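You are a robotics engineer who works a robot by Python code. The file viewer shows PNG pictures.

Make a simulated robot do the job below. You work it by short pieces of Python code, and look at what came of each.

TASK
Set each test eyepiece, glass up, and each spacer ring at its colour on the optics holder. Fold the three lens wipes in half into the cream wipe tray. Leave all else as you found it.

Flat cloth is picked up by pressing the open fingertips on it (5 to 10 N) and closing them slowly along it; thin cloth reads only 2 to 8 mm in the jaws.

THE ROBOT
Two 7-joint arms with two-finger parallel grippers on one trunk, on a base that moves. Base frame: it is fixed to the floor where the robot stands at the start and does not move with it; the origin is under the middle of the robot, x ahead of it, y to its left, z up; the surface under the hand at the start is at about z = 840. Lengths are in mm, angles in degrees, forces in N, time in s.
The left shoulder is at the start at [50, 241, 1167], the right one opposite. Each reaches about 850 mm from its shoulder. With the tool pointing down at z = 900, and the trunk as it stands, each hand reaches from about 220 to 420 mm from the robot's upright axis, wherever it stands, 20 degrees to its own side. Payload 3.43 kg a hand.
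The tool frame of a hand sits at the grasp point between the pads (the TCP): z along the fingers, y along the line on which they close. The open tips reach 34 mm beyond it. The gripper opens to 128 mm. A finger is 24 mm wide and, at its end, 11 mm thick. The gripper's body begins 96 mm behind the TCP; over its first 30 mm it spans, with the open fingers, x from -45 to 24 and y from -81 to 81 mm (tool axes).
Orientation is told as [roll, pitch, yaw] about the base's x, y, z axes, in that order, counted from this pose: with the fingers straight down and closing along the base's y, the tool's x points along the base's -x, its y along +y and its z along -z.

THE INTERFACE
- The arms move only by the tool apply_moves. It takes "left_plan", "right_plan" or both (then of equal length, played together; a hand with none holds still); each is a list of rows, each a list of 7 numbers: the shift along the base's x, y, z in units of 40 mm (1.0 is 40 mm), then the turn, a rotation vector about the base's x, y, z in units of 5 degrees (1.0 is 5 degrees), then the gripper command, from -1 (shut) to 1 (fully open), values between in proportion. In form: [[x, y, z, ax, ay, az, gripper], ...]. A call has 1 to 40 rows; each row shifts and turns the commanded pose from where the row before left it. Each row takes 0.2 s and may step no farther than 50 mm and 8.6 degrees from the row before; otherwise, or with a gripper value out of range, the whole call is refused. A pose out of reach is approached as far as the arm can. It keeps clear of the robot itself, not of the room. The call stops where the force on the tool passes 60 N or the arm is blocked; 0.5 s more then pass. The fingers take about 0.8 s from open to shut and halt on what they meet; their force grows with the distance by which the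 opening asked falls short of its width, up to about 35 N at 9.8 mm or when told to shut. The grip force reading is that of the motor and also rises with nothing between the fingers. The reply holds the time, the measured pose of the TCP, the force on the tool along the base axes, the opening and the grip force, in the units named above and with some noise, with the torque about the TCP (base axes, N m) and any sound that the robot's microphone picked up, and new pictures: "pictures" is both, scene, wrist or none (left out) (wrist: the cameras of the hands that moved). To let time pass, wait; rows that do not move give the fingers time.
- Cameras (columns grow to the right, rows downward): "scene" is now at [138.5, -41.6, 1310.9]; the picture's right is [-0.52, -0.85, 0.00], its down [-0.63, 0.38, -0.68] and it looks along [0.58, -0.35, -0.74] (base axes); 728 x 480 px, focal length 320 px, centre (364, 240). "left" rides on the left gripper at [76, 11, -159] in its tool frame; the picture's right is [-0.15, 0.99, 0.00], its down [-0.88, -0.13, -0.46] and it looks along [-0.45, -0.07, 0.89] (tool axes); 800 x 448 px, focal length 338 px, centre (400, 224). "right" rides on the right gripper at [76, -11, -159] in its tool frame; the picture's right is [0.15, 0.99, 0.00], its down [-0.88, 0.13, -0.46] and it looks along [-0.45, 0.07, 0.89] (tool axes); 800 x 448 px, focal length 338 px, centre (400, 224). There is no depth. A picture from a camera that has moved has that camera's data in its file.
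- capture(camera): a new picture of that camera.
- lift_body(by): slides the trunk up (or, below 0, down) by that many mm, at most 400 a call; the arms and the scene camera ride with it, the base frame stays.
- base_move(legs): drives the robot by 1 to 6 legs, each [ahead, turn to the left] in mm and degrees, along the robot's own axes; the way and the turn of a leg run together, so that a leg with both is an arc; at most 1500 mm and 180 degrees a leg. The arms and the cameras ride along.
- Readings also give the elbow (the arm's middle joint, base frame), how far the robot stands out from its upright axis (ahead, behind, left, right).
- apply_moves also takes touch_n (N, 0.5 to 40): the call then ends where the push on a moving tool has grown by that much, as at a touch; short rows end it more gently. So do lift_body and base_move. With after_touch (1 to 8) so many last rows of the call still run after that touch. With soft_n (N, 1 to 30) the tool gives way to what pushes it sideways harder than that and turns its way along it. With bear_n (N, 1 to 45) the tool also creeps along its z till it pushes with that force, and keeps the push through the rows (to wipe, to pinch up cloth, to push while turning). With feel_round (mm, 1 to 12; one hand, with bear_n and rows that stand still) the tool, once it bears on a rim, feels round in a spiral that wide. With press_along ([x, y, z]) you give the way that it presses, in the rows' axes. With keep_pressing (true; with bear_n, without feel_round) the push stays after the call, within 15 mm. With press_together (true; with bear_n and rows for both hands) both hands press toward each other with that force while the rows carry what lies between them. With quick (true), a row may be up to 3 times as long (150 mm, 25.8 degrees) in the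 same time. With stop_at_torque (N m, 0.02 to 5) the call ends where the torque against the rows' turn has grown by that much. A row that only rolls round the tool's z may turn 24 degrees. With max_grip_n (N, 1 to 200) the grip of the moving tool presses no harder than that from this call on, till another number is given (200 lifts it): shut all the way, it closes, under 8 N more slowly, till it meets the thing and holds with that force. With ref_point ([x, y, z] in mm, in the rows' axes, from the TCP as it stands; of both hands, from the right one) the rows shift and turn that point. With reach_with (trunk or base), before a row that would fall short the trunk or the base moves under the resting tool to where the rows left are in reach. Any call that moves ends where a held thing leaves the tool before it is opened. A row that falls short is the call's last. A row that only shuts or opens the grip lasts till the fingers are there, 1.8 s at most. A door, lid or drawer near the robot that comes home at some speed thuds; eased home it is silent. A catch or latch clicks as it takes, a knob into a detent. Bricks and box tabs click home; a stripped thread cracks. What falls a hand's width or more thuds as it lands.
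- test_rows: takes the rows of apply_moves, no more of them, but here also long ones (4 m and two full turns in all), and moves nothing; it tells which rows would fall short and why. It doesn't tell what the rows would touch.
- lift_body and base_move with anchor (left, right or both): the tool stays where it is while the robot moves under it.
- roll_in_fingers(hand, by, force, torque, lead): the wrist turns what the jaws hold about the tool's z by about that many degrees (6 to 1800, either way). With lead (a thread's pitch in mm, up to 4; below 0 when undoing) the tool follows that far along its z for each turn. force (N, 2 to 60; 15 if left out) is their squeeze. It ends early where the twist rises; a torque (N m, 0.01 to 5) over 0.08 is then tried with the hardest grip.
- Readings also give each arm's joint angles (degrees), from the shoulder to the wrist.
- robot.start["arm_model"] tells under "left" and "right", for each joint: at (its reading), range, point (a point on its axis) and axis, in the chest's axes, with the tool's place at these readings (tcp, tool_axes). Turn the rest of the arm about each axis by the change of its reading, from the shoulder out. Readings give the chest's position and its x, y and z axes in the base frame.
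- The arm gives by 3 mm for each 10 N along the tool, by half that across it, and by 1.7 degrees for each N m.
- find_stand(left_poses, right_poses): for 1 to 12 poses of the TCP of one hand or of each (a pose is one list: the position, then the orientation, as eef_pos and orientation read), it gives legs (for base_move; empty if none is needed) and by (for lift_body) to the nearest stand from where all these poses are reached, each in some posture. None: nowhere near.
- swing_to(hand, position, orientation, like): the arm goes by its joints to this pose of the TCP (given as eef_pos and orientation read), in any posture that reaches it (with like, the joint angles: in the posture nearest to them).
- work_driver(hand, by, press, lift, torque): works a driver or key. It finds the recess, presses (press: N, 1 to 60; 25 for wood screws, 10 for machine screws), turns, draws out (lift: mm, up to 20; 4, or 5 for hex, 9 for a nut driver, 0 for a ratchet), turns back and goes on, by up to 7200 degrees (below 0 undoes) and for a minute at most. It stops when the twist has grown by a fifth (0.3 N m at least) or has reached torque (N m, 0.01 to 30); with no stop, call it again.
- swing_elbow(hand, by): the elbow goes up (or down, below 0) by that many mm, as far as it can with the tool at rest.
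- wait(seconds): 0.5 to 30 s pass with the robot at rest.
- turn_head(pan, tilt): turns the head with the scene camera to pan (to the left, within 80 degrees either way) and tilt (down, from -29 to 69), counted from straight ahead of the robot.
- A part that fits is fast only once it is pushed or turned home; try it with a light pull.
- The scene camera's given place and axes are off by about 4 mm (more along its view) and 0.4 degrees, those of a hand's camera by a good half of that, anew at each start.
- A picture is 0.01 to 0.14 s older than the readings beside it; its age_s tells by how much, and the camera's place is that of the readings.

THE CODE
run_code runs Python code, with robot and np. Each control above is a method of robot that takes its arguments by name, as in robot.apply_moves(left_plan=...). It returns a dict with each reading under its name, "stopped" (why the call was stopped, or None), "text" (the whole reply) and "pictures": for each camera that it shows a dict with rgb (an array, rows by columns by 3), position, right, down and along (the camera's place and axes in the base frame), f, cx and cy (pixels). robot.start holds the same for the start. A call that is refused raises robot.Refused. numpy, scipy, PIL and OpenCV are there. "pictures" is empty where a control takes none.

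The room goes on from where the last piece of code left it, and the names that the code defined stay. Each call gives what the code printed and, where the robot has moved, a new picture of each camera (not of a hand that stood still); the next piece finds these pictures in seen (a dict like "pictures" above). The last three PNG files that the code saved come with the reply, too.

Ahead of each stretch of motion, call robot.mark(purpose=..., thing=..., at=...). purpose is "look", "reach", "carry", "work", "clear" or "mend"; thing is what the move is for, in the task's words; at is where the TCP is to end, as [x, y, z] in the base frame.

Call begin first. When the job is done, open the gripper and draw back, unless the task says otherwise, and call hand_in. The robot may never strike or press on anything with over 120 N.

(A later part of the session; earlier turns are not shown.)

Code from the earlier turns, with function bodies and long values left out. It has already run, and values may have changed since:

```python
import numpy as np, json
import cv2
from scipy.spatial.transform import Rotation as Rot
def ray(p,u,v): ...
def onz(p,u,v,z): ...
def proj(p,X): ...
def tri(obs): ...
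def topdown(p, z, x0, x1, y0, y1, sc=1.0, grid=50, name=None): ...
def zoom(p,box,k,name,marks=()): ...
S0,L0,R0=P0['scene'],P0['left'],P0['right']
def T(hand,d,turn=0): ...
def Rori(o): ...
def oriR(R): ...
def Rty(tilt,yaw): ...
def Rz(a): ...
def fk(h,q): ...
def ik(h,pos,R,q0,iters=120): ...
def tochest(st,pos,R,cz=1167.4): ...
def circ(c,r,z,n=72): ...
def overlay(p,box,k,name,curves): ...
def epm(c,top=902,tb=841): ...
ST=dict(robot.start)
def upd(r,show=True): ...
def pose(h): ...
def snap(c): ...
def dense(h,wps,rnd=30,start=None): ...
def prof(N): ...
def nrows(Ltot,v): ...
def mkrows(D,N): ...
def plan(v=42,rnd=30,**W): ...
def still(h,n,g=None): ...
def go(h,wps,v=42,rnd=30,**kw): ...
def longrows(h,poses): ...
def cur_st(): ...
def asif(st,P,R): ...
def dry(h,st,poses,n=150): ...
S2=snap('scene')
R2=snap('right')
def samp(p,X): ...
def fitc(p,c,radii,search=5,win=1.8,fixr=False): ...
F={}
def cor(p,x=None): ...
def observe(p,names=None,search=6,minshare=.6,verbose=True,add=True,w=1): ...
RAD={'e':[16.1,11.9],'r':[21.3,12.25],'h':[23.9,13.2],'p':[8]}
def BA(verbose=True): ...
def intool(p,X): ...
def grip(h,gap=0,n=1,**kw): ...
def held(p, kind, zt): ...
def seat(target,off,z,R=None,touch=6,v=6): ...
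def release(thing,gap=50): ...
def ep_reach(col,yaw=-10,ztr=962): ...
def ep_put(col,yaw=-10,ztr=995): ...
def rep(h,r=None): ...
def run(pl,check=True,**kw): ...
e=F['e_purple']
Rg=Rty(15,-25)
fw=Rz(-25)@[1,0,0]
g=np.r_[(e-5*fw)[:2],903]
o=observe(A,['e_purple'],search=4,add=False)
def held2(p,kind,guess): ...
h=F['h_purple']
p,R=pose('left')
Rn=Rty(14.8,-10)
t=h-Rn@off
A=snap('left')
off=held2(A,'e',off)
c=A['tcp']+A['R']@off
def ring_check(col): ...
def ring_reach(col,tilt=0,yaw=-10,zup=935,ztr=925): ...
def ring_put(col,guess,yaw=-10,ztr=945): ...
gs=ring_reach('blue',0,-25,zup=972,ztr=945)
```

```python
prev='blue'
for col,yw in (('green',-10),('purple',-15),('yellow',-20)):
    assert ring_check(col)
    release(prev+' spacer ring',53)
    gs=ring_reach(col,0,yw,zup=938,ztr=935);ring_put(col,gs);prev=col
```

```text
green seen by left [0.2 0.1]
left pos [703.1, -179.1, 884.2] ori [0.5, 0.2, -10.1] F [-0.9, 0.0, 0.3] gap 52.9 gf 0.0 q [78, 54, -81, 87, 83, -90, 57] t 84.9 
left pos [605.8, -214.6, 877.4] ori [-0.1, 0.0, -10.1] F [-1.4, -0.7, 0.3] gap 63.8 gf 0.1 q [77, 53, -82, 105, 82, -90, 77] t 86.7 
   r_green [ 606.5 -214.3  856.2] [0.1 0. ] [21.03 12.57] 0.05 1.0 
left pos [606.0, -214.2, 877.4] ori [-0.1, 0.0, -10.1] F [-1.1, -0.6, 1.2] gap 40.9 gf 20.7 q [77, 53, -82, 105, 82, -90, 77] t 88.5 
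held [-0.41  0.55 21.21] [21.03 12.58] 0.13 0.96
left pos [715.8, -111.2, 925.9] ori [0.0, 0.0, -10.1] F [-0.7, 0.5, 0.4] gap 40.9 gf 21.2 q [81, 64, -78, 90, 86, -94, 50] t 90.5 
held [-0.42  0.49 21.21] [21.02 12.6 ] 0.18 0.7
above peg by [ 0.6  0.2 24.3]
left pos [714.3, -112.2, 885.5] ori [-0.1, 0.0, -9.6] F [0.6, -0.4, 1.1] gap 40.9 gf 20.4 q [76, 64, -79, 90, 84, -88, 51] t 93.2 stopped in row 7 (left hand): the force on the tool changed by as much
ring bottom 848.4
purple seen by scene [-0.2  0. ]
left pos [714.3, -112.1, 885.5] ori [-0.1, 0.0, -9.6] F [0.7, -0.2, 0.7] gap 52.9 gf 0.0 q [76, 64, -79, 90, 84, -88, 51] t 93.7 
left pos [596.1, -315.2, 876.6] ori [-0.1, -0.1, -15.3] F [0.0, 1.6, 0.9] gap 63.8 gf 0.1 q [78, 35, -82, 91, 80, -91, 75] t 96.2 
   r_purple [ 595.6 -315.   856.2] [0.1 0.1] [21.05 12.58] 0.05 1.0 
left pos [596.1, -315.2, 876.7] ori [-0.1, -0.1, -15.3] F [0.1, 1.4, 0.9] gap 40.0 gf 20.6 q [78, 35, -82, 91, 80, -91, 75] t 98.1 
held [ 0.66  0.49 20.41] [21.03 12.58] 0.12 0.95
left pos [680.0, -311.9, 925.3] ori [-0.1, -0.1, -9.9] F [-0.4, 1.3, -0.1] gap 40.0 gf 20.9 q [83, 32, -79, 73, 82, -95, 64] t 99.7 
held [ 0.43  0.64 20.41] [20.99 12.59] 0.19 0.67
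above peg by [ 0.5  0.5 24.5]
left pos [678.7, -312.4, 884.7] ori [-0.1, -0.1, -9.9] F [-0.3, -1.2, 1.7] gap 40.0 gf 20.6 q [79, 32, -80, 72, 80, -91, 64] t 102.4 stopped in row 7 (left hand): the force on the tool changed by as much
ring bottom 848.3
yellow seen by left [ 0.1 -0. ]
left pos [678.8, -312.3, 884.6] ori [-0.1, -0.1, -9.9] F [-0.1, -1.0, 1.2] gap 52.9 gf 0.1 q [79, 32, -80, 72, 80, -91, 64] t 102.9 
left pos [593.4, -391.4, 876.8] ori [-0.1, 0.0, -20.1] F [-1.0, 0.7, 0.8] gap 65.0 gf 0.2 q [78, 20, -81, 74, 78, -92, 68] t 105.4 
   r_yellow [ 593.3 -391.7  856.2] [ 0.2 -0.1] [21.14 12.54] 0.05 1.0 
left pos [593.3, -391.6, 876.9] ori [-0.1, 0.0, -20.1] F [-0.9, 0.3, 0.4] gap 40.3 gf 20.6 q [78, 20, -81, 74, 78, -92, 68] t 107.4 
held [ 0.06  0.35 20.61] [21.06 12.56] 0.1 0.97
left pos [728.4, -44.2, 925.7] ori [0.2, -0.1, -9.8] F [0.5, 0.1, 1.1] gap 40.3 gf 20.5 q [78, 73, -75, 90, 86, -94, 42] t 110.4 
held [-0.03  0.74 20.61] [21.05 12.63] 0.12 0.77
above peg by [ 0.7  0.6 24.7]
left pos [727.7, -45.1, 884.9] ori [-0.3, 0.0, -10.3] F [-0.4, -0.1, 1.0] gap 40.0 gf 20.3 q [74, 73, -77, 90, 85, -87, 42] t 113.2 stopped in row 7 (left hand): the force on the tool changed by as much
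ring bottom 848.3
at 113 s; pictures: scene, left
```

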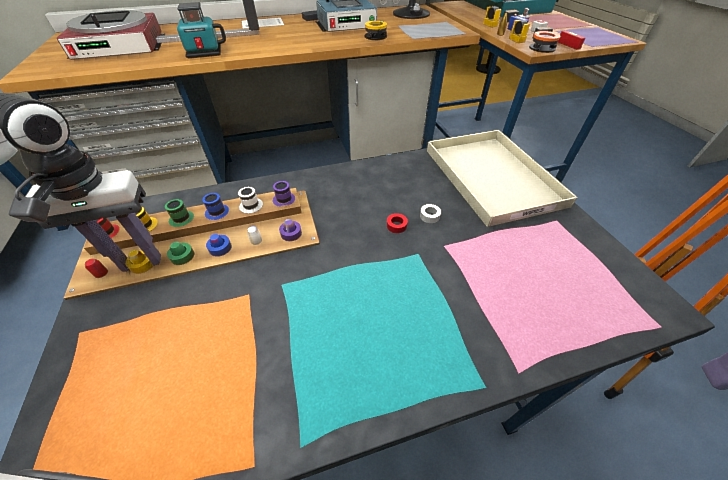

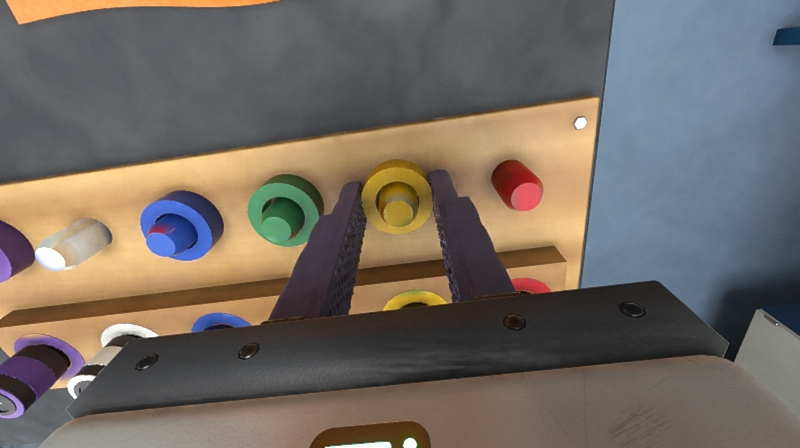

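```python
assert ring_check('red')
release('yellow spacer ring',53)
gs=ring_reach('red',14,-40,zup=940,ztr=935);ring_put('red',gs)
for tl,yw in((22,-55),(25,-55),(25,-45),(28,-50)):
    e=F['r_white'];s,c=np.sin(np.radians(tl)),np.cos(np.radians(tl));g=e-Rz(yw)@[26*s,0,0];g[2]=843.3+34*c+12*s;p,R=pose('left')
    print(tl,yw,robot.test_rows(**plan(rnd=22,left=[([p[0],p[1],940],),([g[0],g[1],930],Rty(tl,yw),64),(g,),([g[0],g[1],945],)]))['text'][:150])
```

```text
red seen by scene [-0.1  0.1]
left pos [727.7, -44.9, 883.7] ori [-0.2, 0.0, -10.3] F [-0.2, 0.2, 0.6] gap 53.2 gf 0.0 q [73, 73, -77, 90, 85, -87, 42] t 113.7 
left pos [601.5, -510.8, 879.8] ori [0.1, -14.0, -39.8] F [-0.1, 0.1, 0.7] gap 64.1 gf 0.0 q [80, 3, -82, 55, 67, -81, 48] t 117.3 
   r_red [ 607.5 -515.   856.2] [ 0.2 -0. ] [21.13 12.54] 0.07 1.0 
left pos [601.6, -510.7, 879.8] ori [0.1, -14.0, -39.8] F [-0.4, -0.1, 0.7] gap 40.9 gf 21.1 q [80, 3, -82, 55, 67, -81, 48] t 119.5 
held [-1.31  0.51 24.66] [21.07 12.55] 0.09 0.99
left pos [732.4, 23.7, 928.4] ori [-0.1, -14.0, -10.1] F [-1.0, -0.6, 0.1] gap 40.9 gf 20.8 q [75, 90, -76, 104, 81, -78, 40] t 123.4 
held [-1.58  0.49 24.73] [21.03 12.56] 0.15 0.84
above peg by [ 0.7  0.1 24.4]
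left pos [731.8, 23.1, 887.8] ori [-0.1, -14.1, -10.1] F [-0.6, 0.4, 0.2] gap 40.9 gf 20.6 q [70, 90, -79, 104, 79, -71, 41] t 126.1 stopped in row 7 (left hand): the force on the tool changed by as much
ring bottom 848.3
22 -55 every row is in reach
25 -55 every row is in reach
25 -45 every row is in reach
28 -50 every row is in reach
at 126 s; pictures: scene, left
```

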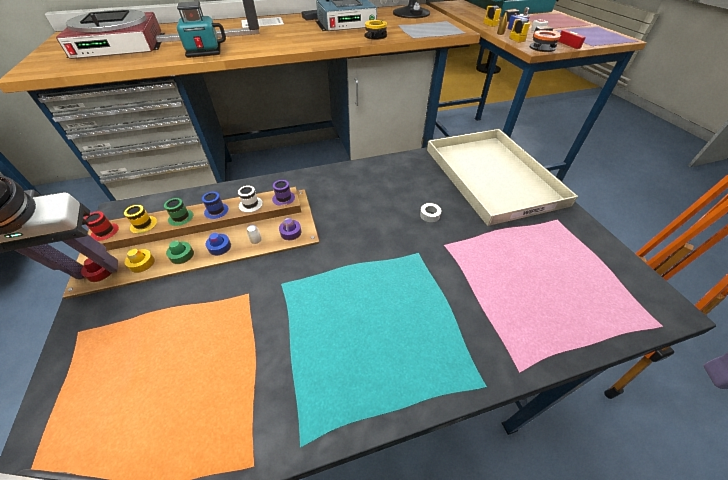

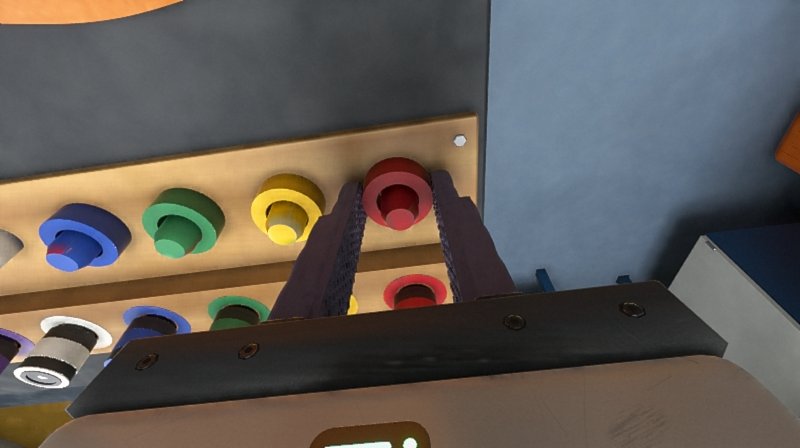

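```python
S4=snap('scene')
assert ring_check('white')
release('red spacer ring',53)
gs=ring_reach('white',23,-55,zup=942,ztr=930);ring_put('white',gs)
```

```text
white seen by scene [-0. -0.]
left pos [731.6, 23.2, 886.7] ori [-0.1, -14.0, -10.1] F [-0.1, 0.0, 0.4] gap 52.9 gf 0.0 q [70, 90, -79, 104, 79, -71, 42] t 126.9 
left pos [595.0, -585.3, 878.8] ori [0.1, -22.9, -54.6] F [-0.9, 0.4, 0.2] gap 63.0 gf 0.1 q [79, -7, -80, 41, 63, -69, 30] t 131.3 
   r_white [ 600.3 -593.6  856.2] [ 0.1 -0.4] [21.14 12.52] 0.06 1.0 
left pos [595.3, -585.0, 879.4] ori [0.1, -23.0, -54.5] F [0.3, 0.4, -0.4] gap 40.0 gf 16.7 q [79, -7, -80, 42, 63, -69, 31] t 133.0 
held [ 0.07  0.56 24.51] [21.01 12.51] 0.15 0.98
left pos [681.2, -243.3, 927.8] ori [0.4, -23.0, -10.1] F [-0.6, -0.2, 0.4] gap 39.8 gf 20.5 q [78, 51, -78, 107, 61, -91, 79] t 136.1 
held [-2.000e-02  5.000e-01  2.455e+01] [20.94 12.55] 0.16 0.88
above peg by [-0.5  0.2 24.9]
left pos [682.4, -243.7, 887.4] ori [-0.1, -22.8, -9.9] F [-1.0, -0.1, 1.0] gap 39.8 gf 21.0 q [73, 51, -79, 106, 57, -86, 80] t 138.7 stopped in row 7 (left hand): the force on the tool changed by as much
ring bottom 848.3
at 139 s; pictures: scene, left
```

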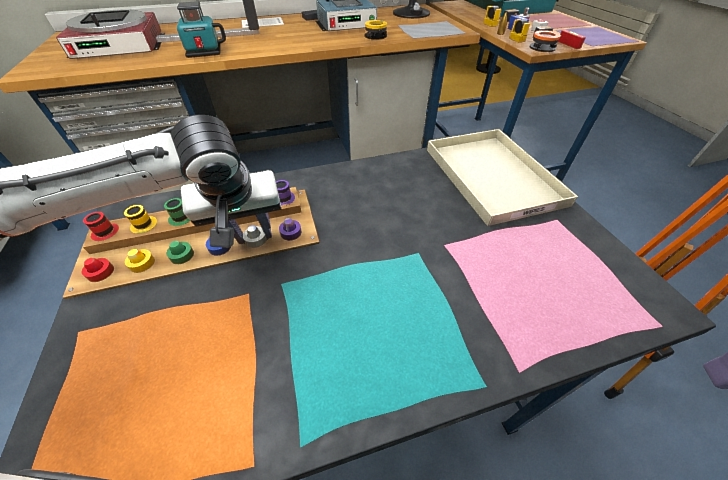

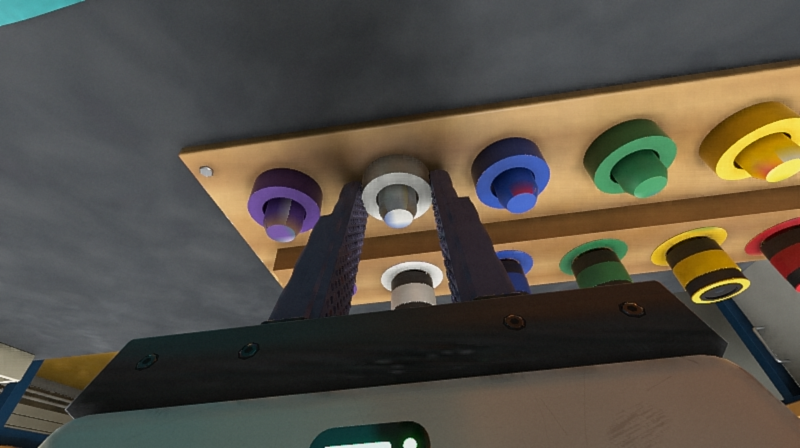

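```python
S5=snap('scene');q=cor(S5)
topdown(q,841,150,900,-1000,150,1.25,name='t1.png')
zoom(S5,(415,120,590,235),8,'z1.png')
zoom(S0,(430,85,530,160),10,'z2.png')
```

```text
at 139 s; pictures: t1.png, z1.png, z2.png
```

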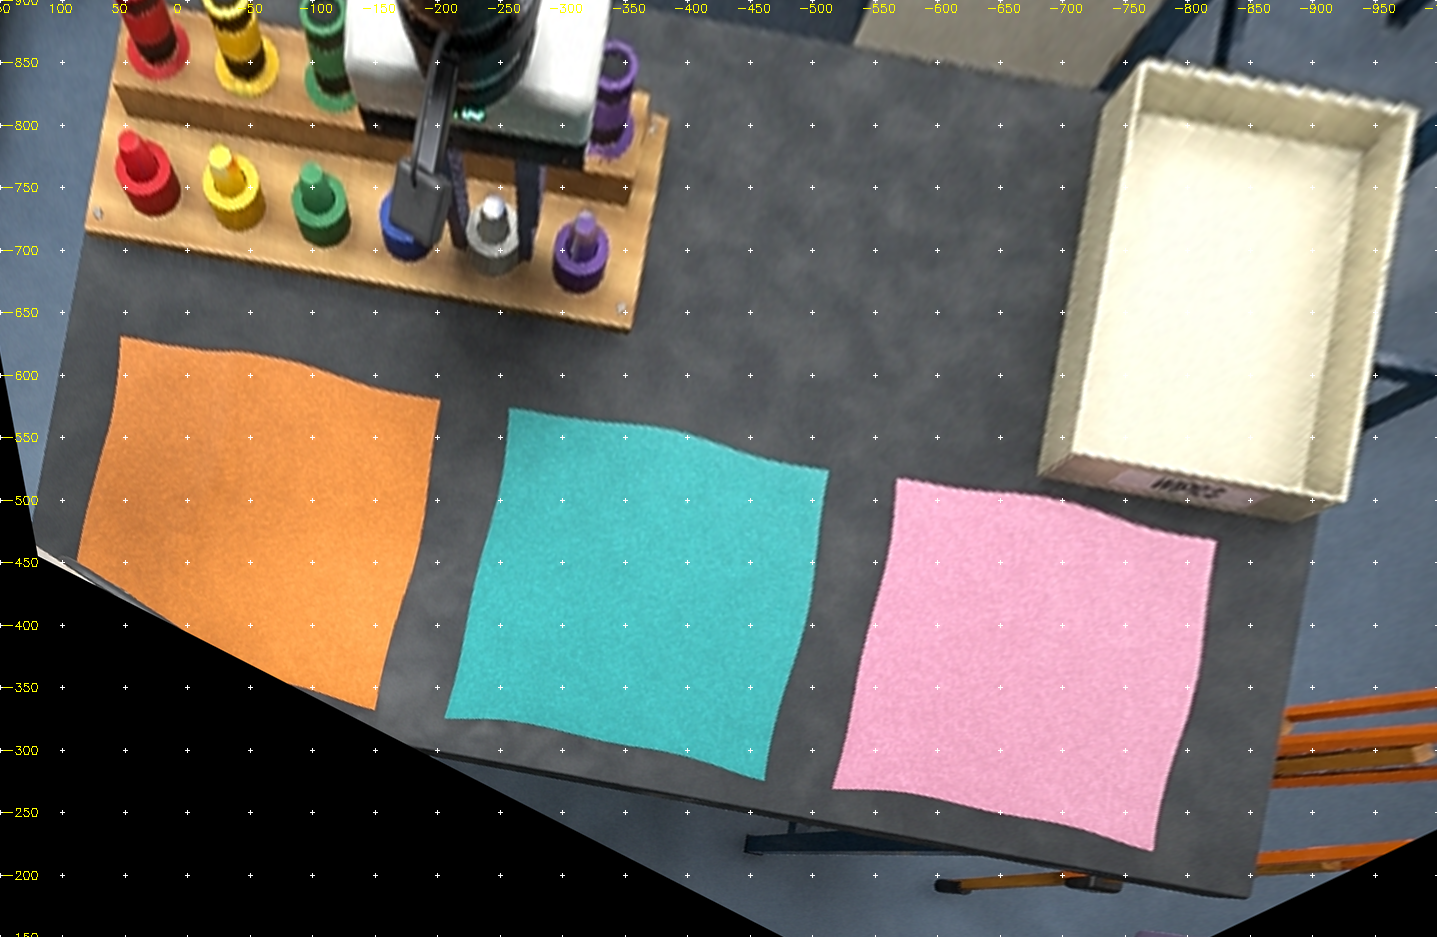

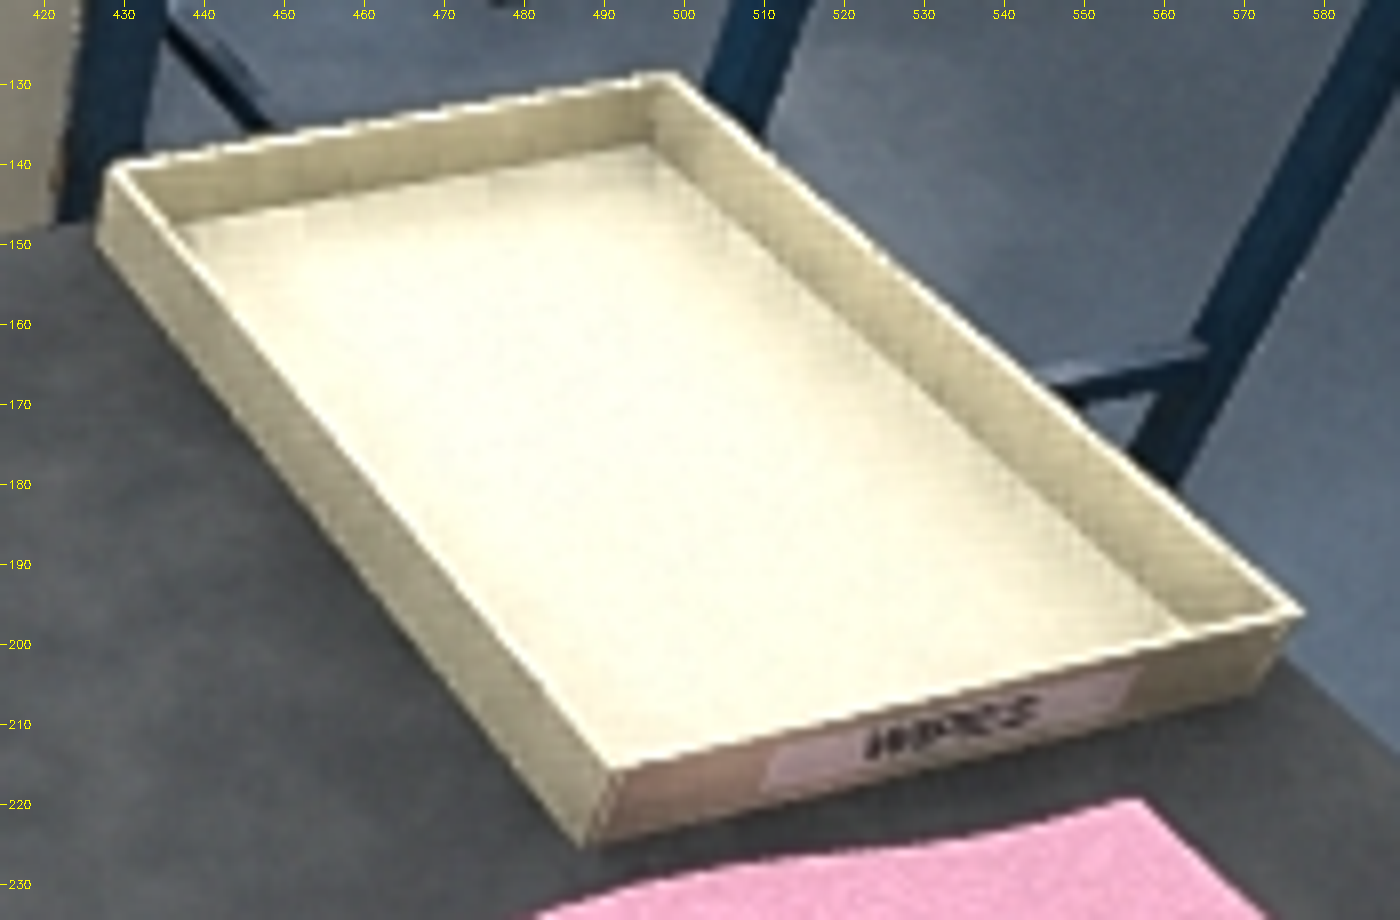

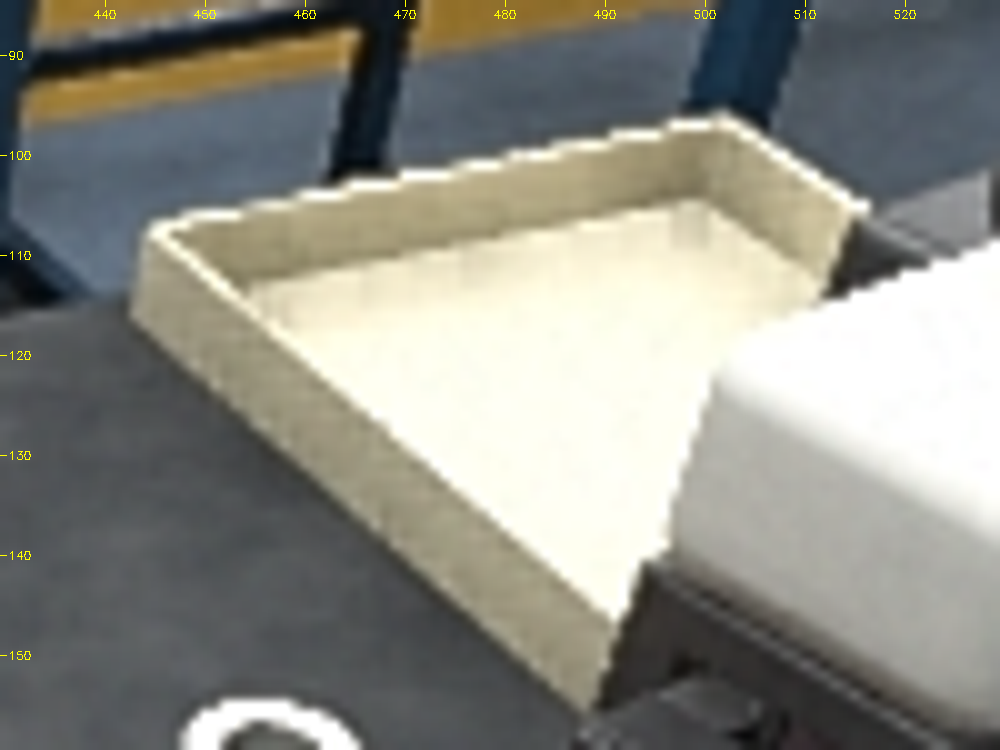

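```python
bot=[onz(q,*uv,840.3) for uv in[(487.5,225.8),(571,206),(426.5,149.5)]]
print(np.round(bot,1))
for z in (862,866,870):
    T_=np.array([onz(q,*uv,z) for uv in[(491,216),(577.5,196),(499,128.3),(427.8,140)]]);print(z,np.round(T_[:,:2],1).tolist(),np.round([np.linalg.norm(T_[i]-T_[(i+1)%4]) for i in range(4)]))
print(np.round(onz(q,496,137.3,843),1))
def wipe_mask(p,col):
    hsv=cv2.cvtColor(p['rgb'],cv2.COLOR_RGB2HSV).astype(int);H,S_,V=hsv[...,0],hsv[...,1],hsv[...,2]
    return {'orange':(H>6)&(H<20)&(S_>120)&(V>110),'teal':(H>80)&(H<98)&(S_>90)&(V>70),'pink':(H>150)&(H<178)&(S_>35)&(S_<140)&(V>110)}[col]
W={'orange':[onz(cor(L0),*uv,841.5) for uv in[(524,53),(268.5,38)]]+[onz(q,249,294,841.5),onz(cor(L0),482,260,841.5)],
   'teal':[onz(q,*uv,841.5) for uv in[(301,446),(487,387),(419,253),(281,283)]],
   'pink':[onz(q,*uv,841.5) for uv in[(520,372),(663,325),(557,219.5),(444,244)]]}
for k,v in W.items():
    W[k]=np.array(v);print(k,np.round(W[k][:,:2]).tolist(),np.round([np.linalg.norm(W[k][i]-W[k][(i+1)%4]) for i in range(4)]))
print(ST['right_joint angles'],ST['right_eef_pos'],ST['right_orientation'],cur_st())
```

```text
[[ 518.8 -680.9  840.3]
 [ 482.6 -885.9  840.3]
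 [ 815.6 -734.2  840.3]]
862 [[523.3, -686.1], [486.4, -895.8], [785.2, -952.1], [824.5, -740.8]] [213. 304. 215. 306.]
866 [[520.6, -682.1], [484.0, -889.9], [780.2, -945.7], [819.1, -736.3]] [211. 301. 213. 303.]
870 [[517.8, -678.1], [481.6, -884.1], [775.1, -939.3], [813.6, -731.8]] [209. 299. 211. 301.]
[ 775.2 -939.4  843. ]
orange [[382.0, 105.0], [332.0, -150.0], [577.0, -203.0], [629.0, 54.0]] [260. 251. 262. 252.]
teal [[326.0, -207.0], [274.0, -461.0], [521.0, -513.0], [574.0, -258.0]] [259. 252. 260. 254.]
pink [[269.0, -517.0], [220.0, -774.0], [466.0, -822.0], [518.0, -570.0]] [262. 251. 258. 255.]
[-2.0, 88.2, 19.4, 124.9, -81.4, 105.3, -144.3] [120.5, -671.4, 1004.3] [-0.1, 0.0, -35.1] (92.7, -164.2, np.float64(-35.114061751713066))
at 139 s; pictures: none, as the robot has not moved
```

```python
TA=-10.1;Uu=Rz(TA)@[1,0,0];Rr=Rz(TA)@[0,-1,0];O_=np.array([365.,143.,0])
def TB(d,l,z=0): return O_+d*Uu+l*Rr+[0,0,z]
def BT(X): X=np.asarray(X)-O_; return np.stack([X@Uu,X@Rr],-1)
print('tray',np.round(BT(np.array([[518,-679,0],[482,-885,0],[777,-938,0],[814,-732,0]]))).tolist())
for k in W: print(k,np.round(BT(W[k])).tolist())
print('leg feet',np.round(BT(onz(cor(R2),372,130,0))),np.round(BT(onz(cor(S2),508,434,0))),np.round(BT(onz(cor(S0),290,476,0))),'wheel?',[np.round(onz(cor(R0),u,v,z)) for u,v in((615,8),(627,21)) for z in(0,60)])
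print('tripod feet',[np.round(BT(onz(cor(R2),*uv,0))) for uv in((252,165),(320,214))])
def Rc(fy,tilt=0,roll=0):
    f=Rz(fy)@[1,0,0];return Rot.from_rotvec(-np.radians(roll)*f).as_matrix()@Rty(-tilt,fy-180)
def tip2tcp(tip,R): return np.array(tip,float)-34*R[:,2]
def pair(mid,fy,half,tilt=(0,0),roll=(0,0)):
    f=Rz(fy)@[1,0,0];o={}
    for i,(h,s) in enumerate((('left',1),('right',-1))):
        R=Rc(fy,tilt[i],roll[i]);o[h]=(tip2tcp(np.array(mid)+s*half*f,R),R)
    return o
def standT(D,L,psi): p=TB(-D,L);return (p[0],p[1],TA-psi)
def dry2(seq,n=170):
    # seq: list of (stand, pair)
    pl={h+'_plan':longrows(h,[asif(st,*pr[h]) for st,pr in seq]) for h in('left','right')}
    t=robot.test_rows(**pl)['text'];return t[:n*2]
def ikrep(st,pr,q0):
    for h in pr:
        pc,Rc_=tochest(st,*pr[h]);qq,e,a,pts=ik(h,pc,Rc_,q0[h]);print('    ',h,np.round(qq).astype(int).tolist(),round(e,1),round(a,1),'sh-wr',round(np.linalg.norm(pts[5]-pts[1])))
q0={'left':[85,30,-85,70,80,-90,-60],'right':[85,30,85,70,-80,90,0]}
for D,L,psi in((190,660,33),(190,700,30),(190,660,38)):
    st=standT(D,L,psi);print(D,L,psi,np.round(st))
    pk=pair(TB(155,790,841),TA+90,92);up=pair(TB(155,790,990),TA+90,92);mid=pair(TB(330,850,990),TA+45,92,(8,8),(10,10))
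    t0=pair(TB(445,945,960),TA,92,(18,18),(25,10));t1=pair(TB(445,850,850),TA,92,(18,18),(35,25))
    for nm,pr in(('pick',pk),('t0',t0),('t1',t1)): print('  ',nm);ikrep(st,pr,q0)
    print(dry2([(st,up),(st,pk),(st,up),(st,mid),(st,t0),(st,t1)]))
```

```text
tray [[295.0, 782.0], [295.0, 992.0], [595.0, 992.0], [595.0, 783.0]]
orange [[24.0, 35.0], [19.0, 294.0], [269.0, 303.0], [276.0, 41.0]]
teal [[23.0, 352.0], [17.0, 611.0], [269.0, 619.0], [276.0, 359.0]]
pink [[21.0, 667.0], [18.0, 929.0], [269.0, 933.0], [276.0, 675.0]]
leg feet [ 28. 982.] [ 22. 972.] [17. 39.] wheel? [array([ 39., 192.,   0.]), array([ 49., 161.,  60.]), array([ 64., 241.,   0.]), array([ 73., 207.,  60.])]
tripod feet [array([  21., 1430.]), array([ 268., 1274.])]
190 660 33 [  62. -473.  -43.]
   pick
     left [82, 47, -95, 133, 79, -86, 30] 0.0 0.0 sh-wr 279
     right [76, 13, -84, 96, -103, 94, -41] 0.0 0.0 sh-wr 438
   t0
     left [88, 15, -76, 40, 76, -66, -119] 0.0 0.0 sh-wr 588
     right [90, -3, -81, 59, -112, 87, 26] 0.0 0.0 sh-wr 551
   t1
     left [70, 40, -76, 68, 77, -47, -116] 0.0 0.0 sh-wr 529
     right [81, -21, -95, 48, -126, 85, 39] 34.9 3.0 sh-wr 574
right hand would fall short: row 6 (row 6: the arm would meet the robot's body; short by 37.0 mm and 4.0 degrees; no clear posture reaches the last pose from here; it does with the tool turned by [14.0, 1.0, 4.0] degrees about the base axes; with reach_with the robot looks for a place from which the rows are in reach)
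190 700 30 [  55. -513.  -40.]
   pick
     left [81, 51, -94, 137, 78, -87, 26] 0.0 0.0 sh-wr 263
     right [77, 11, -86, 98, -103, 93, -34] 0.0 0.0 sh-wr 429
   t0
     left [87, 18, -76, 46, 77, -67, -119] 0.0 0.0 sh-wr 577
     right [91, -3, -82, 63, -111, 88, 33] 0.0 0.0 sh-wr 540
   t1
     left [70, 42, -75, 69, 79, -47, -120] 0.0 0.0 sh-wr 526
     right [80, -21, -96, 48, -126, 87, 43] 54.0 4.8 sh-wr 574
right hand would fall short: row 6 (row 6: the arm would meet the robot's body; short by 45.0 mm and 5.0 degrees; no clear posture reaches the last pose from here; it does with the tool turned by [14.0, 1.0, 4.0] degrees about the base axes; with reach_with the robot looks for a place from which the rows are in reach)
190 660 38 [  62. -473.  -48.]
   pick
     left [80, 54, -93, 138, 78, -87, 33] 0.0 0.0 sh-wr 258
     right [76, 7, -85, 91, -104, 94, -45] 0.0 0.0 sh-wr 458
   t0
     left [87, 26, -77, 52, 75, -67, -113] 0.0 0.0 sh-wr 566
     right [91, -12, -81, 49, -111, 84, 21] 0.0 0.0 sh-wr 571
   t1
     left [69, 50, -76, 75, 76, -45, -112] 0.0 0.0 sh-wr 510
     right [80, -21, -95, 43, -127, 83, 35] 109.4 9.3 sh-wr 583
right hand would fall short: row 6 (row 6: the arm would meet the robot's body; short by 93.0 mm and 9.0 degrees; no clear posture reaches the last pose from here; it does with the tool turned by [21.0, -15.0, 15.0] degrees about the base axes; with reach_with the robot looks for a place from which the rows are in reach)
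at 139 s; pictures: scene
```

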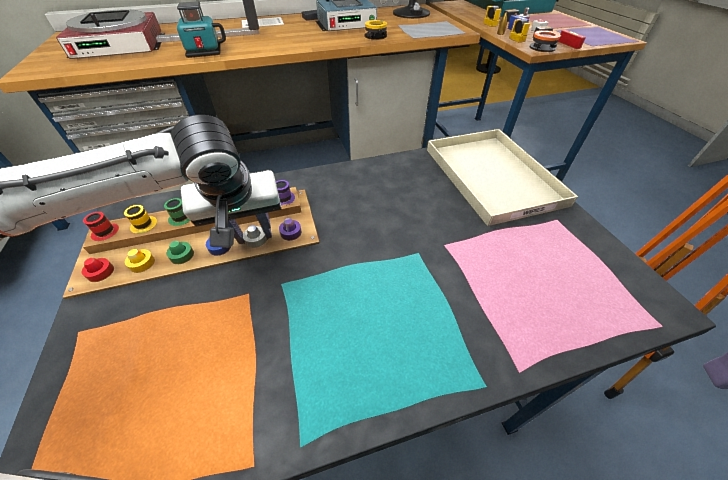

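```python
import re
def short(t): return 'ok' if 'every row' in t else ' | '.join(re.findall(r'(\w+ hand would fall short: row [\d, ]+\(row \d+: [^;]*; short by [\d.]+)',t)).replace(' hand would fall short','')
for D,L,psi in((190,660,28),(190,660,24),(190,690,24),(190,690,20),(175,670,26)):
    st=standT(D,L,psi);print(D,L,psi,np.round(st))
    pk=pair(TB(146,801,841),TA+90,92);up=pair(TB(146,801,990),TA+90,92);mid=pair(TB(330,850,990),TA+45,92,(8,8),(10,5))
    for tl,r0,r1 in(((18,12),(25,10),(35,20)),((18,18),(25,10),(30,10)),((22,12),(20,15),(30,28))):
        t0=pair(TB(445,950,960),TA,92,tl,r0);t1=pair(TB(445,845,850),TA,92,tl,r1)
        print('  ',tl,r0,r1,short(dry2([(st,up),(st,pk),(st,up),(st,mid),(st,t0),(st,t1)],900)))
```

```text
190 660 28 [  62. -473.  -38.]
   (18, 12) (25, 10) (35, 20) right: row 6 (row 6: the arm would meet the robot's body; short by 10.0
   (18, 18) (25, 10) (30, 10) ok
   (22, 12) (20, 15) (30, 28) left: row 5 (row 5: the arm would meet the other arm; short by 25.0 | right: row 6 (row 6: joint 2 at its end (1 is at the shoulder); short by 10.0
190 660 24 [  62. -473.  -34.]
   (18, 12) (25, 10) (35, 20) left: row 5 (row 5: the arm is stretched; short by 25.0
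   (18, 18) (25, 10) (30, 10) left: row 5 (row 5: the arm is stretched; short by 25.0
   (22, 12) (20, 15) (30, 28) left: row 5 (row 5: the arm is stretched; short by 28.0 | right: row 5, 6 (row 5: the arm would meet the other arm; short by 13.0
190 690 24 [  57. -503.  -34.]
   (18, 12) (25, 10) (35, 20) ok
   (18, 18) (25, 10) (30, 10) ok
   (22, 12) (20, 15) (30, 28) ok
190 690 20 [  57. -503.  -30.]
   (18, 12) (25, 10) (35, 20) left: row 5 (row 5: the arm is stretched; short by 24.0 | right: row 1, 2, 3, 4, 5, 6 (row 1: joint 1, 2 at its end (1 is at the shoulder); short by 29.0
   (18, 18) (25, 10) (30, 10) left: row 5 (row 5: the arm is stretched; short by 24.0 | right: row 1, 2, 3, 4, 5, 6 (row 1: joint 1, 2 at its end (1 is at the shoulder); short by 29.0
   (22, 12) (20, 15) (30, 28) left: row 5 (row 5: the arm is stretched; short by 25.0 | right: row 1, 2, 3, 4, 5, 6 (row 1: joint 1, 2 at its end (1 is at the shoulder); short by 29.0
175 670 26 [  75. -486.  -36.]
   (18, 12) (25, 10) (35, 20) ok
   (18, 18) (25, 10) (30, 10) ok
   (22, 12) (20, 15) (30, 28) left: row 5 (row 5: the arm would meet the other arm; short by 25.0 | right: row 5, 6 (row 5: the arm would meet the other arm; short by 5.0
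at 139 s; pictures: scene
```

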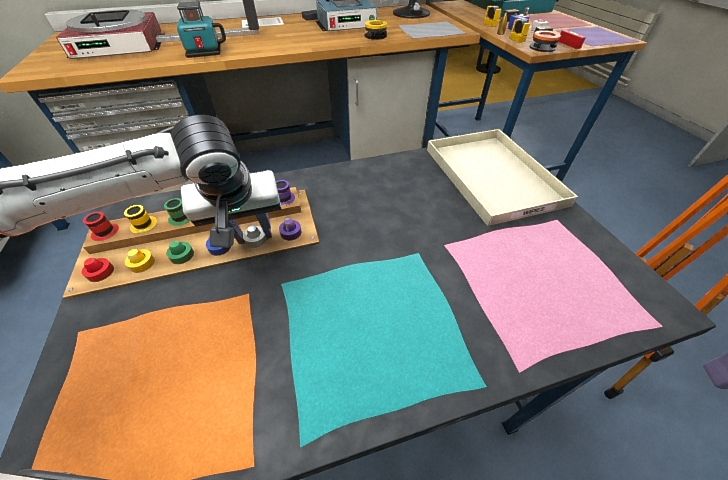

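```python
release('white spacer ring',53)
stB=standT(185,685,26);print(stB)
upP=pair(TB(146,801,985),TA+90,92)
tg={h:asif(stB,*upP[h]) for h in upP}
p,R=pose('left');pr,Rr_=pose('right')
pl=plan(rnd=30,left=[([p[0]-10,p[1],955],),(*tg['left'],50)],right=[(*tg['right'],50)])
robot.mark(purpose='reach',thing='pink lens wipe',at=upP['left'][0].tolist())
run(pl)
print(ST['stands out'],ST['left_elbow'],ST['right_elbow'])
```

```text
left pos [682.3, -243.6, 887.3] ori [-0.1, -22.8, -9.9] F [-1.0, -0.3, 0.3] gap 52.9 gf 0.1 q [73, 51, -79, 106, 57, -86, 80] t 139.2 
(np.float64(62.74070433171808), np.float64(-498.94183395547145), -36.1)
TEST: right hand would fall short: row 13, 14, 15, 16 (row 13: joint 1, 2 at its end (1 is at the shoulder); short by 11.0 mm and 2.0 degrees; another posture of the arm reaches the last pose; with reach_with the robot looks for a place from which the rows are in reach)
Traceback (most recent call last):
  File "code34", line 8, in <module>
    run(pl)
    ~~~^^^^
  File "code20", line 6, in run
    if 'fall short' in t: print('TEST:',t); raise RuntimeError('reach')
                                            ^^^^^^^^^^^^^^^^^^^^^^^^^^^
RuntimeError: reach
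at 139 s; pictures: scene, left
```

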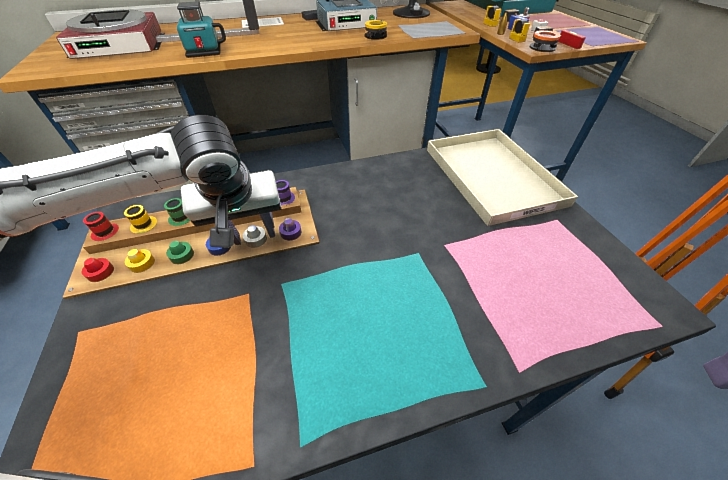

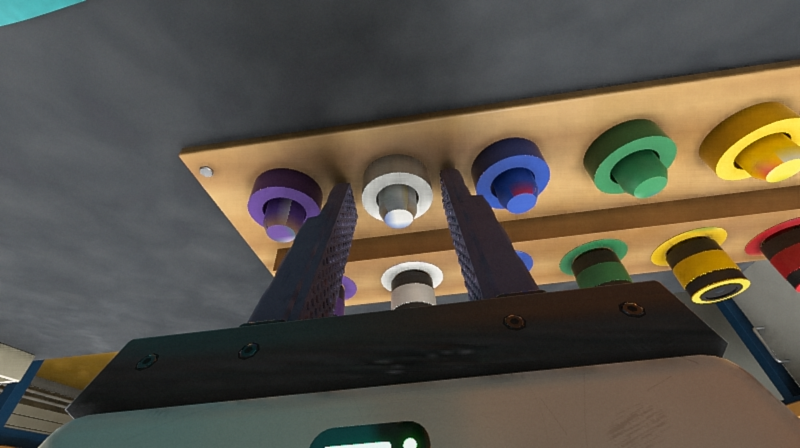

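```python
pc,Rc_=tochest(cur_st(),*tg['right']);qr,e_,a_,pts=ik('right',pc,Rc_,[85,15,-85,96,-100,94,-40]);print(np.round(qr),e_,a_)
qa=np.array(ST['right_joint angles'])
for t in np.linspace(0,1,6):
    pp_,R_,pts=fk('right',qa+(qr-qa)*t);print(np.round(pp_),np.round(R_[:,2],2),np.round(pts[3]))
robot.mark(purpose='reach',thing='pink lens wipe',at=upP['left'][0].tolist())
go('left',[([p[0]-10,p[1],955],),(*tg['left'],50)])
```

```text
[109.  22. -95. 105. -72.  87. -34.] 8.526512829121202e-14 2.6235365393556337e-14
Traceback (most recent call last):
  File "code35", line 4, in <module>
    pp_,R_,pts=fk('right',qa+(qr-qa)*t);print(np.round(pp_),np.round(R_[:,2],2),np.round(pts[3]))
    ^^^^^^^^^^
ValueError: too many values to unpack (expected 3)
at 139 s; pictures: none, as the robot has not moved
```

```python
for t in np.linspace(0,1,6):
    pp_,R_,pts,_=fk('right',qa+(qr-qa)*t);print(np.round(pp_),np.round(R_[:,2],2),np.round(pts[3]))
robot.mark(purpose='reach',thing='pink lens wipe',at=upP['left'][0].tolist())
go('left',[([p[0]-10,p[1],955],),(*tg['left'],50)])
for via in ([-0,-0,-40],[60,0,-30],[40,-40,0],[60,40,40]):
    pr,Rr_=pose('right');m=(pr*0.6+tg['right'][0]*0.4)+via
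    print(via,robot.test_rows(**plan(right=[(m,Rty(0,-60)),(*tg['right'],50)]))['text'][:140])
```

```text
[ 315. -399. -158.] [-0. -0. -1.] [  69. -551.   -4.]
[ 343. -334. -185.] [ 0.01  0.29 -0.96] [  97. -540.  -70.]
[ 375. -234. -181.] [-0.05  0.48 -0.88] [ 168. -509. -102.]
[ 385. -131. -159.] [-0.14  0.48 -0.87] [ 253. -462.  -81.]
[ 378.  -59. -147.] [-0.15  0.3  -0.94] [ 315. -403.   -7.]
[ 389.  -42. -148.] [-0.  0. -1.] [ 329. -336.   96.]
left pos [415.7, -239.8, 1019.1] ori [0.1, -0.3, -99.5] F [0.0, -0.3, 0.9] gap 49.8 gf 0.0 q [94, 38, -74, 130, 104, -102, 29] t 142.8 
[0, 0, -40] right hand would fall short: row 9, 10, 11 (row 9: joint 1, 2 at its end (1 is at the shoulder); short by 24.0 mm and 4.0 degrees; another p
[60, 0, -30] right hand would fall short: row 10, 11, 12 (row 10: joint 1, 2 at its end (1 is at the shoulder); short by 33.0 mm and 7.0 degrees; another
[40, -40, 0] right hand would fall short: row 9, 10, 11 (row 9: joint 1, 2 at its end (1 is at the shoulder); short by 24.0 mm and 4.0 degrees; another p
[60, 40, 40] right hand would fall short: row 10, 11, 12, 13 (row 10: joint 1, 2 at its end (1 is at the shoulder); short by 10.0 mm and 2.0 degrees; ano
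at 143 s; pictures: scene, left
```

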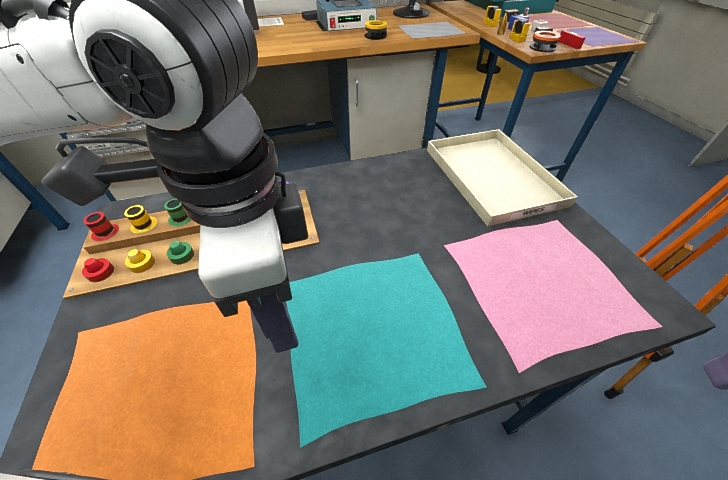

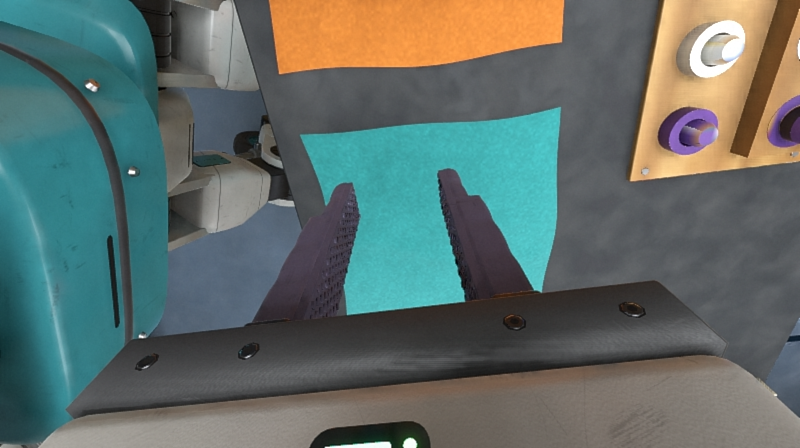

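```python
LB=snap('left')
robot.mark(purpose='reach',thing='pink lens wipe',at=upP['right'][0].tolist())
r=upd(robot.swing_to(hand='right',position=tg['right'][0].tolist(),orientation=oriR(tg['right'][1]).tolist(),like=[100,22,-92,105,-78,88,-35]));rep('right')
print(ST['stands out'],ST['left_elbow'],ST['right_elbow'])
RB=snap('right');LB2=snap('left')
zoom(LB2,(100,0,340,300),3,'z1.png')
```

```text
right pos [386.7, -422.1, 1018.7] ori [-0.2, 0.0, -99.2] F [-1.3, 2.4, 0.6] gap 128.0 gf 0.1 q [103, 22, -88, 105, -76, 94, -32] t 146.9 
[470.0, 280.0, 480.0, 390.0] [582.0, 2.0, 1185.0] [175.0, -634.0, 1230.0]
at 147 s; pictures: scene, right, z1.png
```

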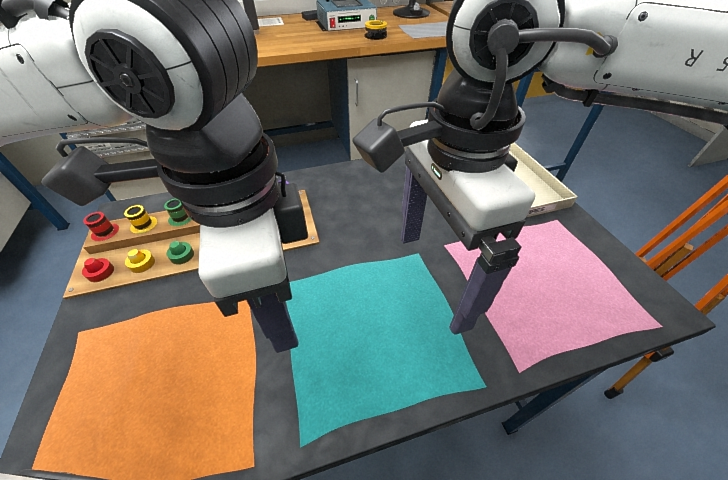

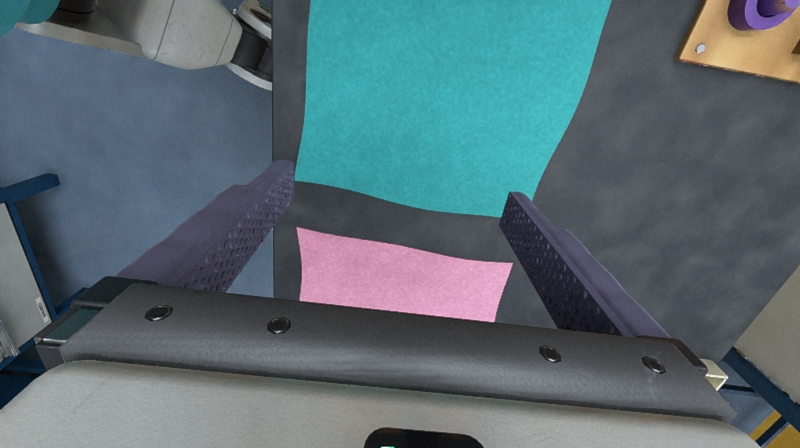

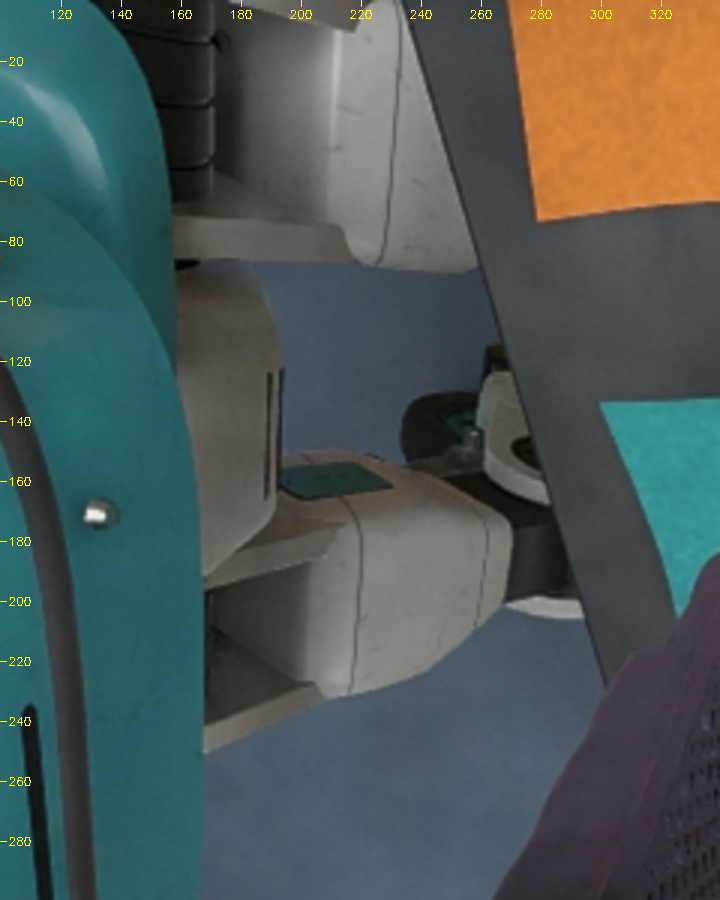

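```python
zoom(RB,(0,0,300,110),5,'z1.png')
def rel(X): c=cur_st();return Rz(-c[2])@(np.array(X)-[c[0],c[1],0])
for uv in[(207,230),(217,231),(268,180),(214,174),(190,140),(216,80),(226,85),(258,88),(168,240),(158,100),(290,205)]:
    print(uv,[np.round(rel(onz(cor(LB2),*uv,z))).astype(int).tolist() for z in(500,600,700,800,900)])
```

```text
(207, 230) [[-22, -280, 500], [24, -209, 600], [69, -138, 700], [114, -68, 800], [159, 3, 900]]
(217, 231) [[0, -275, 500], [42, -205, 600], [84, -135, 700], [126, -65, 800], [168, 5, 900]]
(268, 180) [[95, -117, 500], [123, -71, 600], [151, -24, 700], [179, 23, 800], [207, 70, 900]]
(214, 174) [[-15, -138, 500], [30, -88, 600], [74, -38, 700], [118, 11, 800], [162, 61, 900]]
(190, 140) [[-65, -79, 500], [-13, -38, 600], [38, 3, 700], [90, 44, 800], [141, 85, 900]]
(216, 80) [[-22, 51, 500], [23, 73, 600], [68, 94, 700], [114, 116, 800], [159, 138, 900]]
(226, 85) [[-4, 47, 500], [39, 70, 600], [81, 92, 700], [124, 115, 800], [166, 137, 900]]
(258, 88) [[53, 60, 500], [88, 80, 600], [122, 101, 700], [156, 122, 800], [190, 142, 900]]
(168, 240) [[-106, -334, 500], [-49, -255, 600], [9, -176, 700], [67, -98, 800], [124, -19, 900]]
(158, 100) [[-125, -18, 500], [-64, 14, 600], [-4, 46, 700], [56, 78, 800], [117, 110, 900]]
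(290, 205) [[149, -161, 500], [169, -108, 600], [189, -55, 700], [209, -2, 800], [229, 52, 900]]
at 147 s; pictures: z1.png
```

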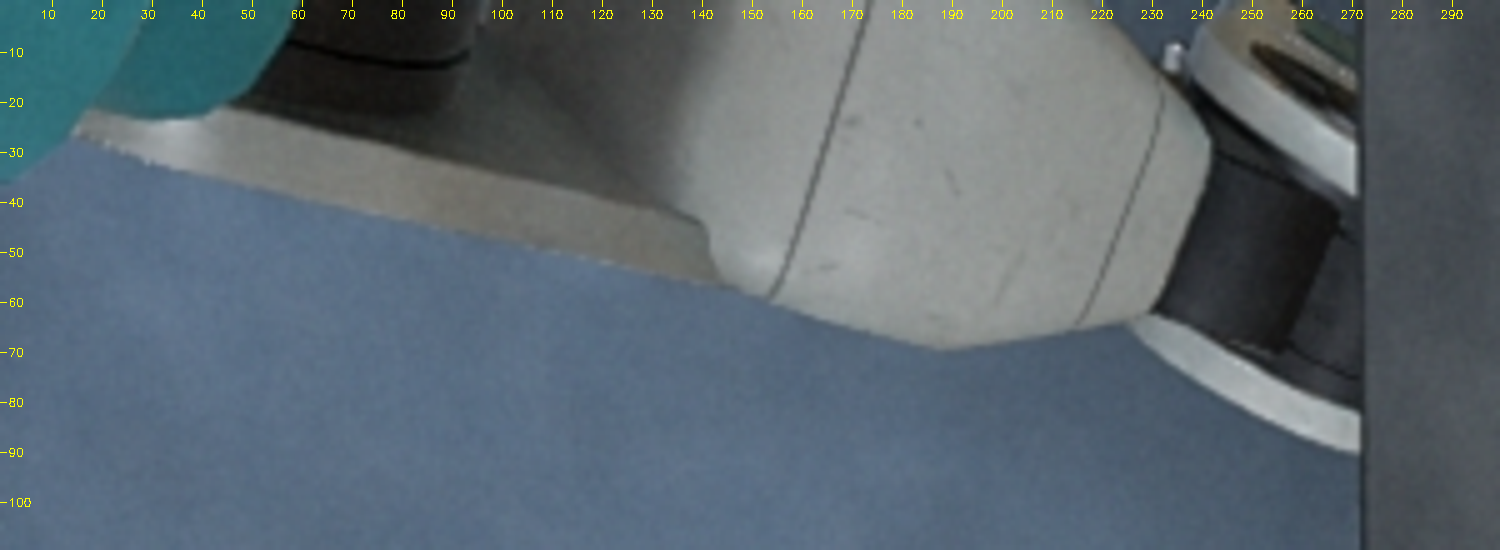

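```python
for a,b in[((217,231),(153,60)),((259,208),(215,65)),((207,229),(141,46)),((168,240),(50,22))]:
    X,e=tri([(cor(LB2),*a),(cor(RB),*b)]);print(np.round(rel(X)),e)
for uv in[(57,0),(45,21),(15,27),(0,36)]: print(uv,[np.round(rel(onz(cor(RB),*uv,z))).astype(int).tolist() for z in(700,800,850,900,950)])
for uv in[(150,20),(158,100),(167,200),(165,300)]: print(uv,[np.round(rel(onz(cor(LB2),*uv,z))).astype(int).tolist() for z in(700,800,850,900,950)])
print('edge dist along left-cam rays at z=830:',[np.round(BT(onz(cor(LB2),*uv,830))).tolist() for uv in[(140,5),(150,20),(158,100),(167,200),(170,30)]])
```

```text
[  49. -193.  619.] [array([-0.8,  0.2]), array([1.2, 0.2])]
[  89. -178.  521.] [array([-0.8,  0.2]), array([1.1, 0.2])]
[  44. -174.  647.] [array([-0.4,  0.1]), array([0.6, 0.1])]
[   8. -171.  723.] [array([-9.5,  4.3]), array([16.3,  1.1])]
(57, 0) [[-22, -161, 700], [55, -123, 800], [94, -103, 850], [132, -84, 900], [171, -65, 950]]
(45, 21) [[-31, -193, 700], [48, -148, 800], [88, -125, 850], [128, -102, 900], [167, -80, 950]]
(15, 27) [[-60, -221, 700], [25, -170, 800], [68, -144, 850], [110, -118, 900], [153, -93, 950]]
(0, 36) [[-75, -242, 700], [14, -186, 800], [58, -159, 850], [102, -131, 900], [146, -103, 950]]
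(150, 20) [[-12, 140, 700], [50, 152, 800], [81, 158, 850], [112, 165, 900], [143, 171, 950]]
(158, 100) [[-4, 46, 700], [56, 78, 800], [87, 94, 850], [117, 110, 900], [147, 126, 950]]
(167, 200) [[8, -103, 700], [66, -40, 800], [95, -8, 850], [124, 24, 900], [152, 55, 950]]
(165, 300) [[4, -308, 700], [63, -202, 800], [92, -149, 850], [122, -96, 900], [151, -43, 950]]
edge dist along left-cam rays at z=830: [[-90.0, 226.0], [-86.0, 238.0], [-110.0, 302.0], [-148.0, 404.0], [-72.0, 248.0]]
at 147 s; pictures: none, as the robot has not moved
```

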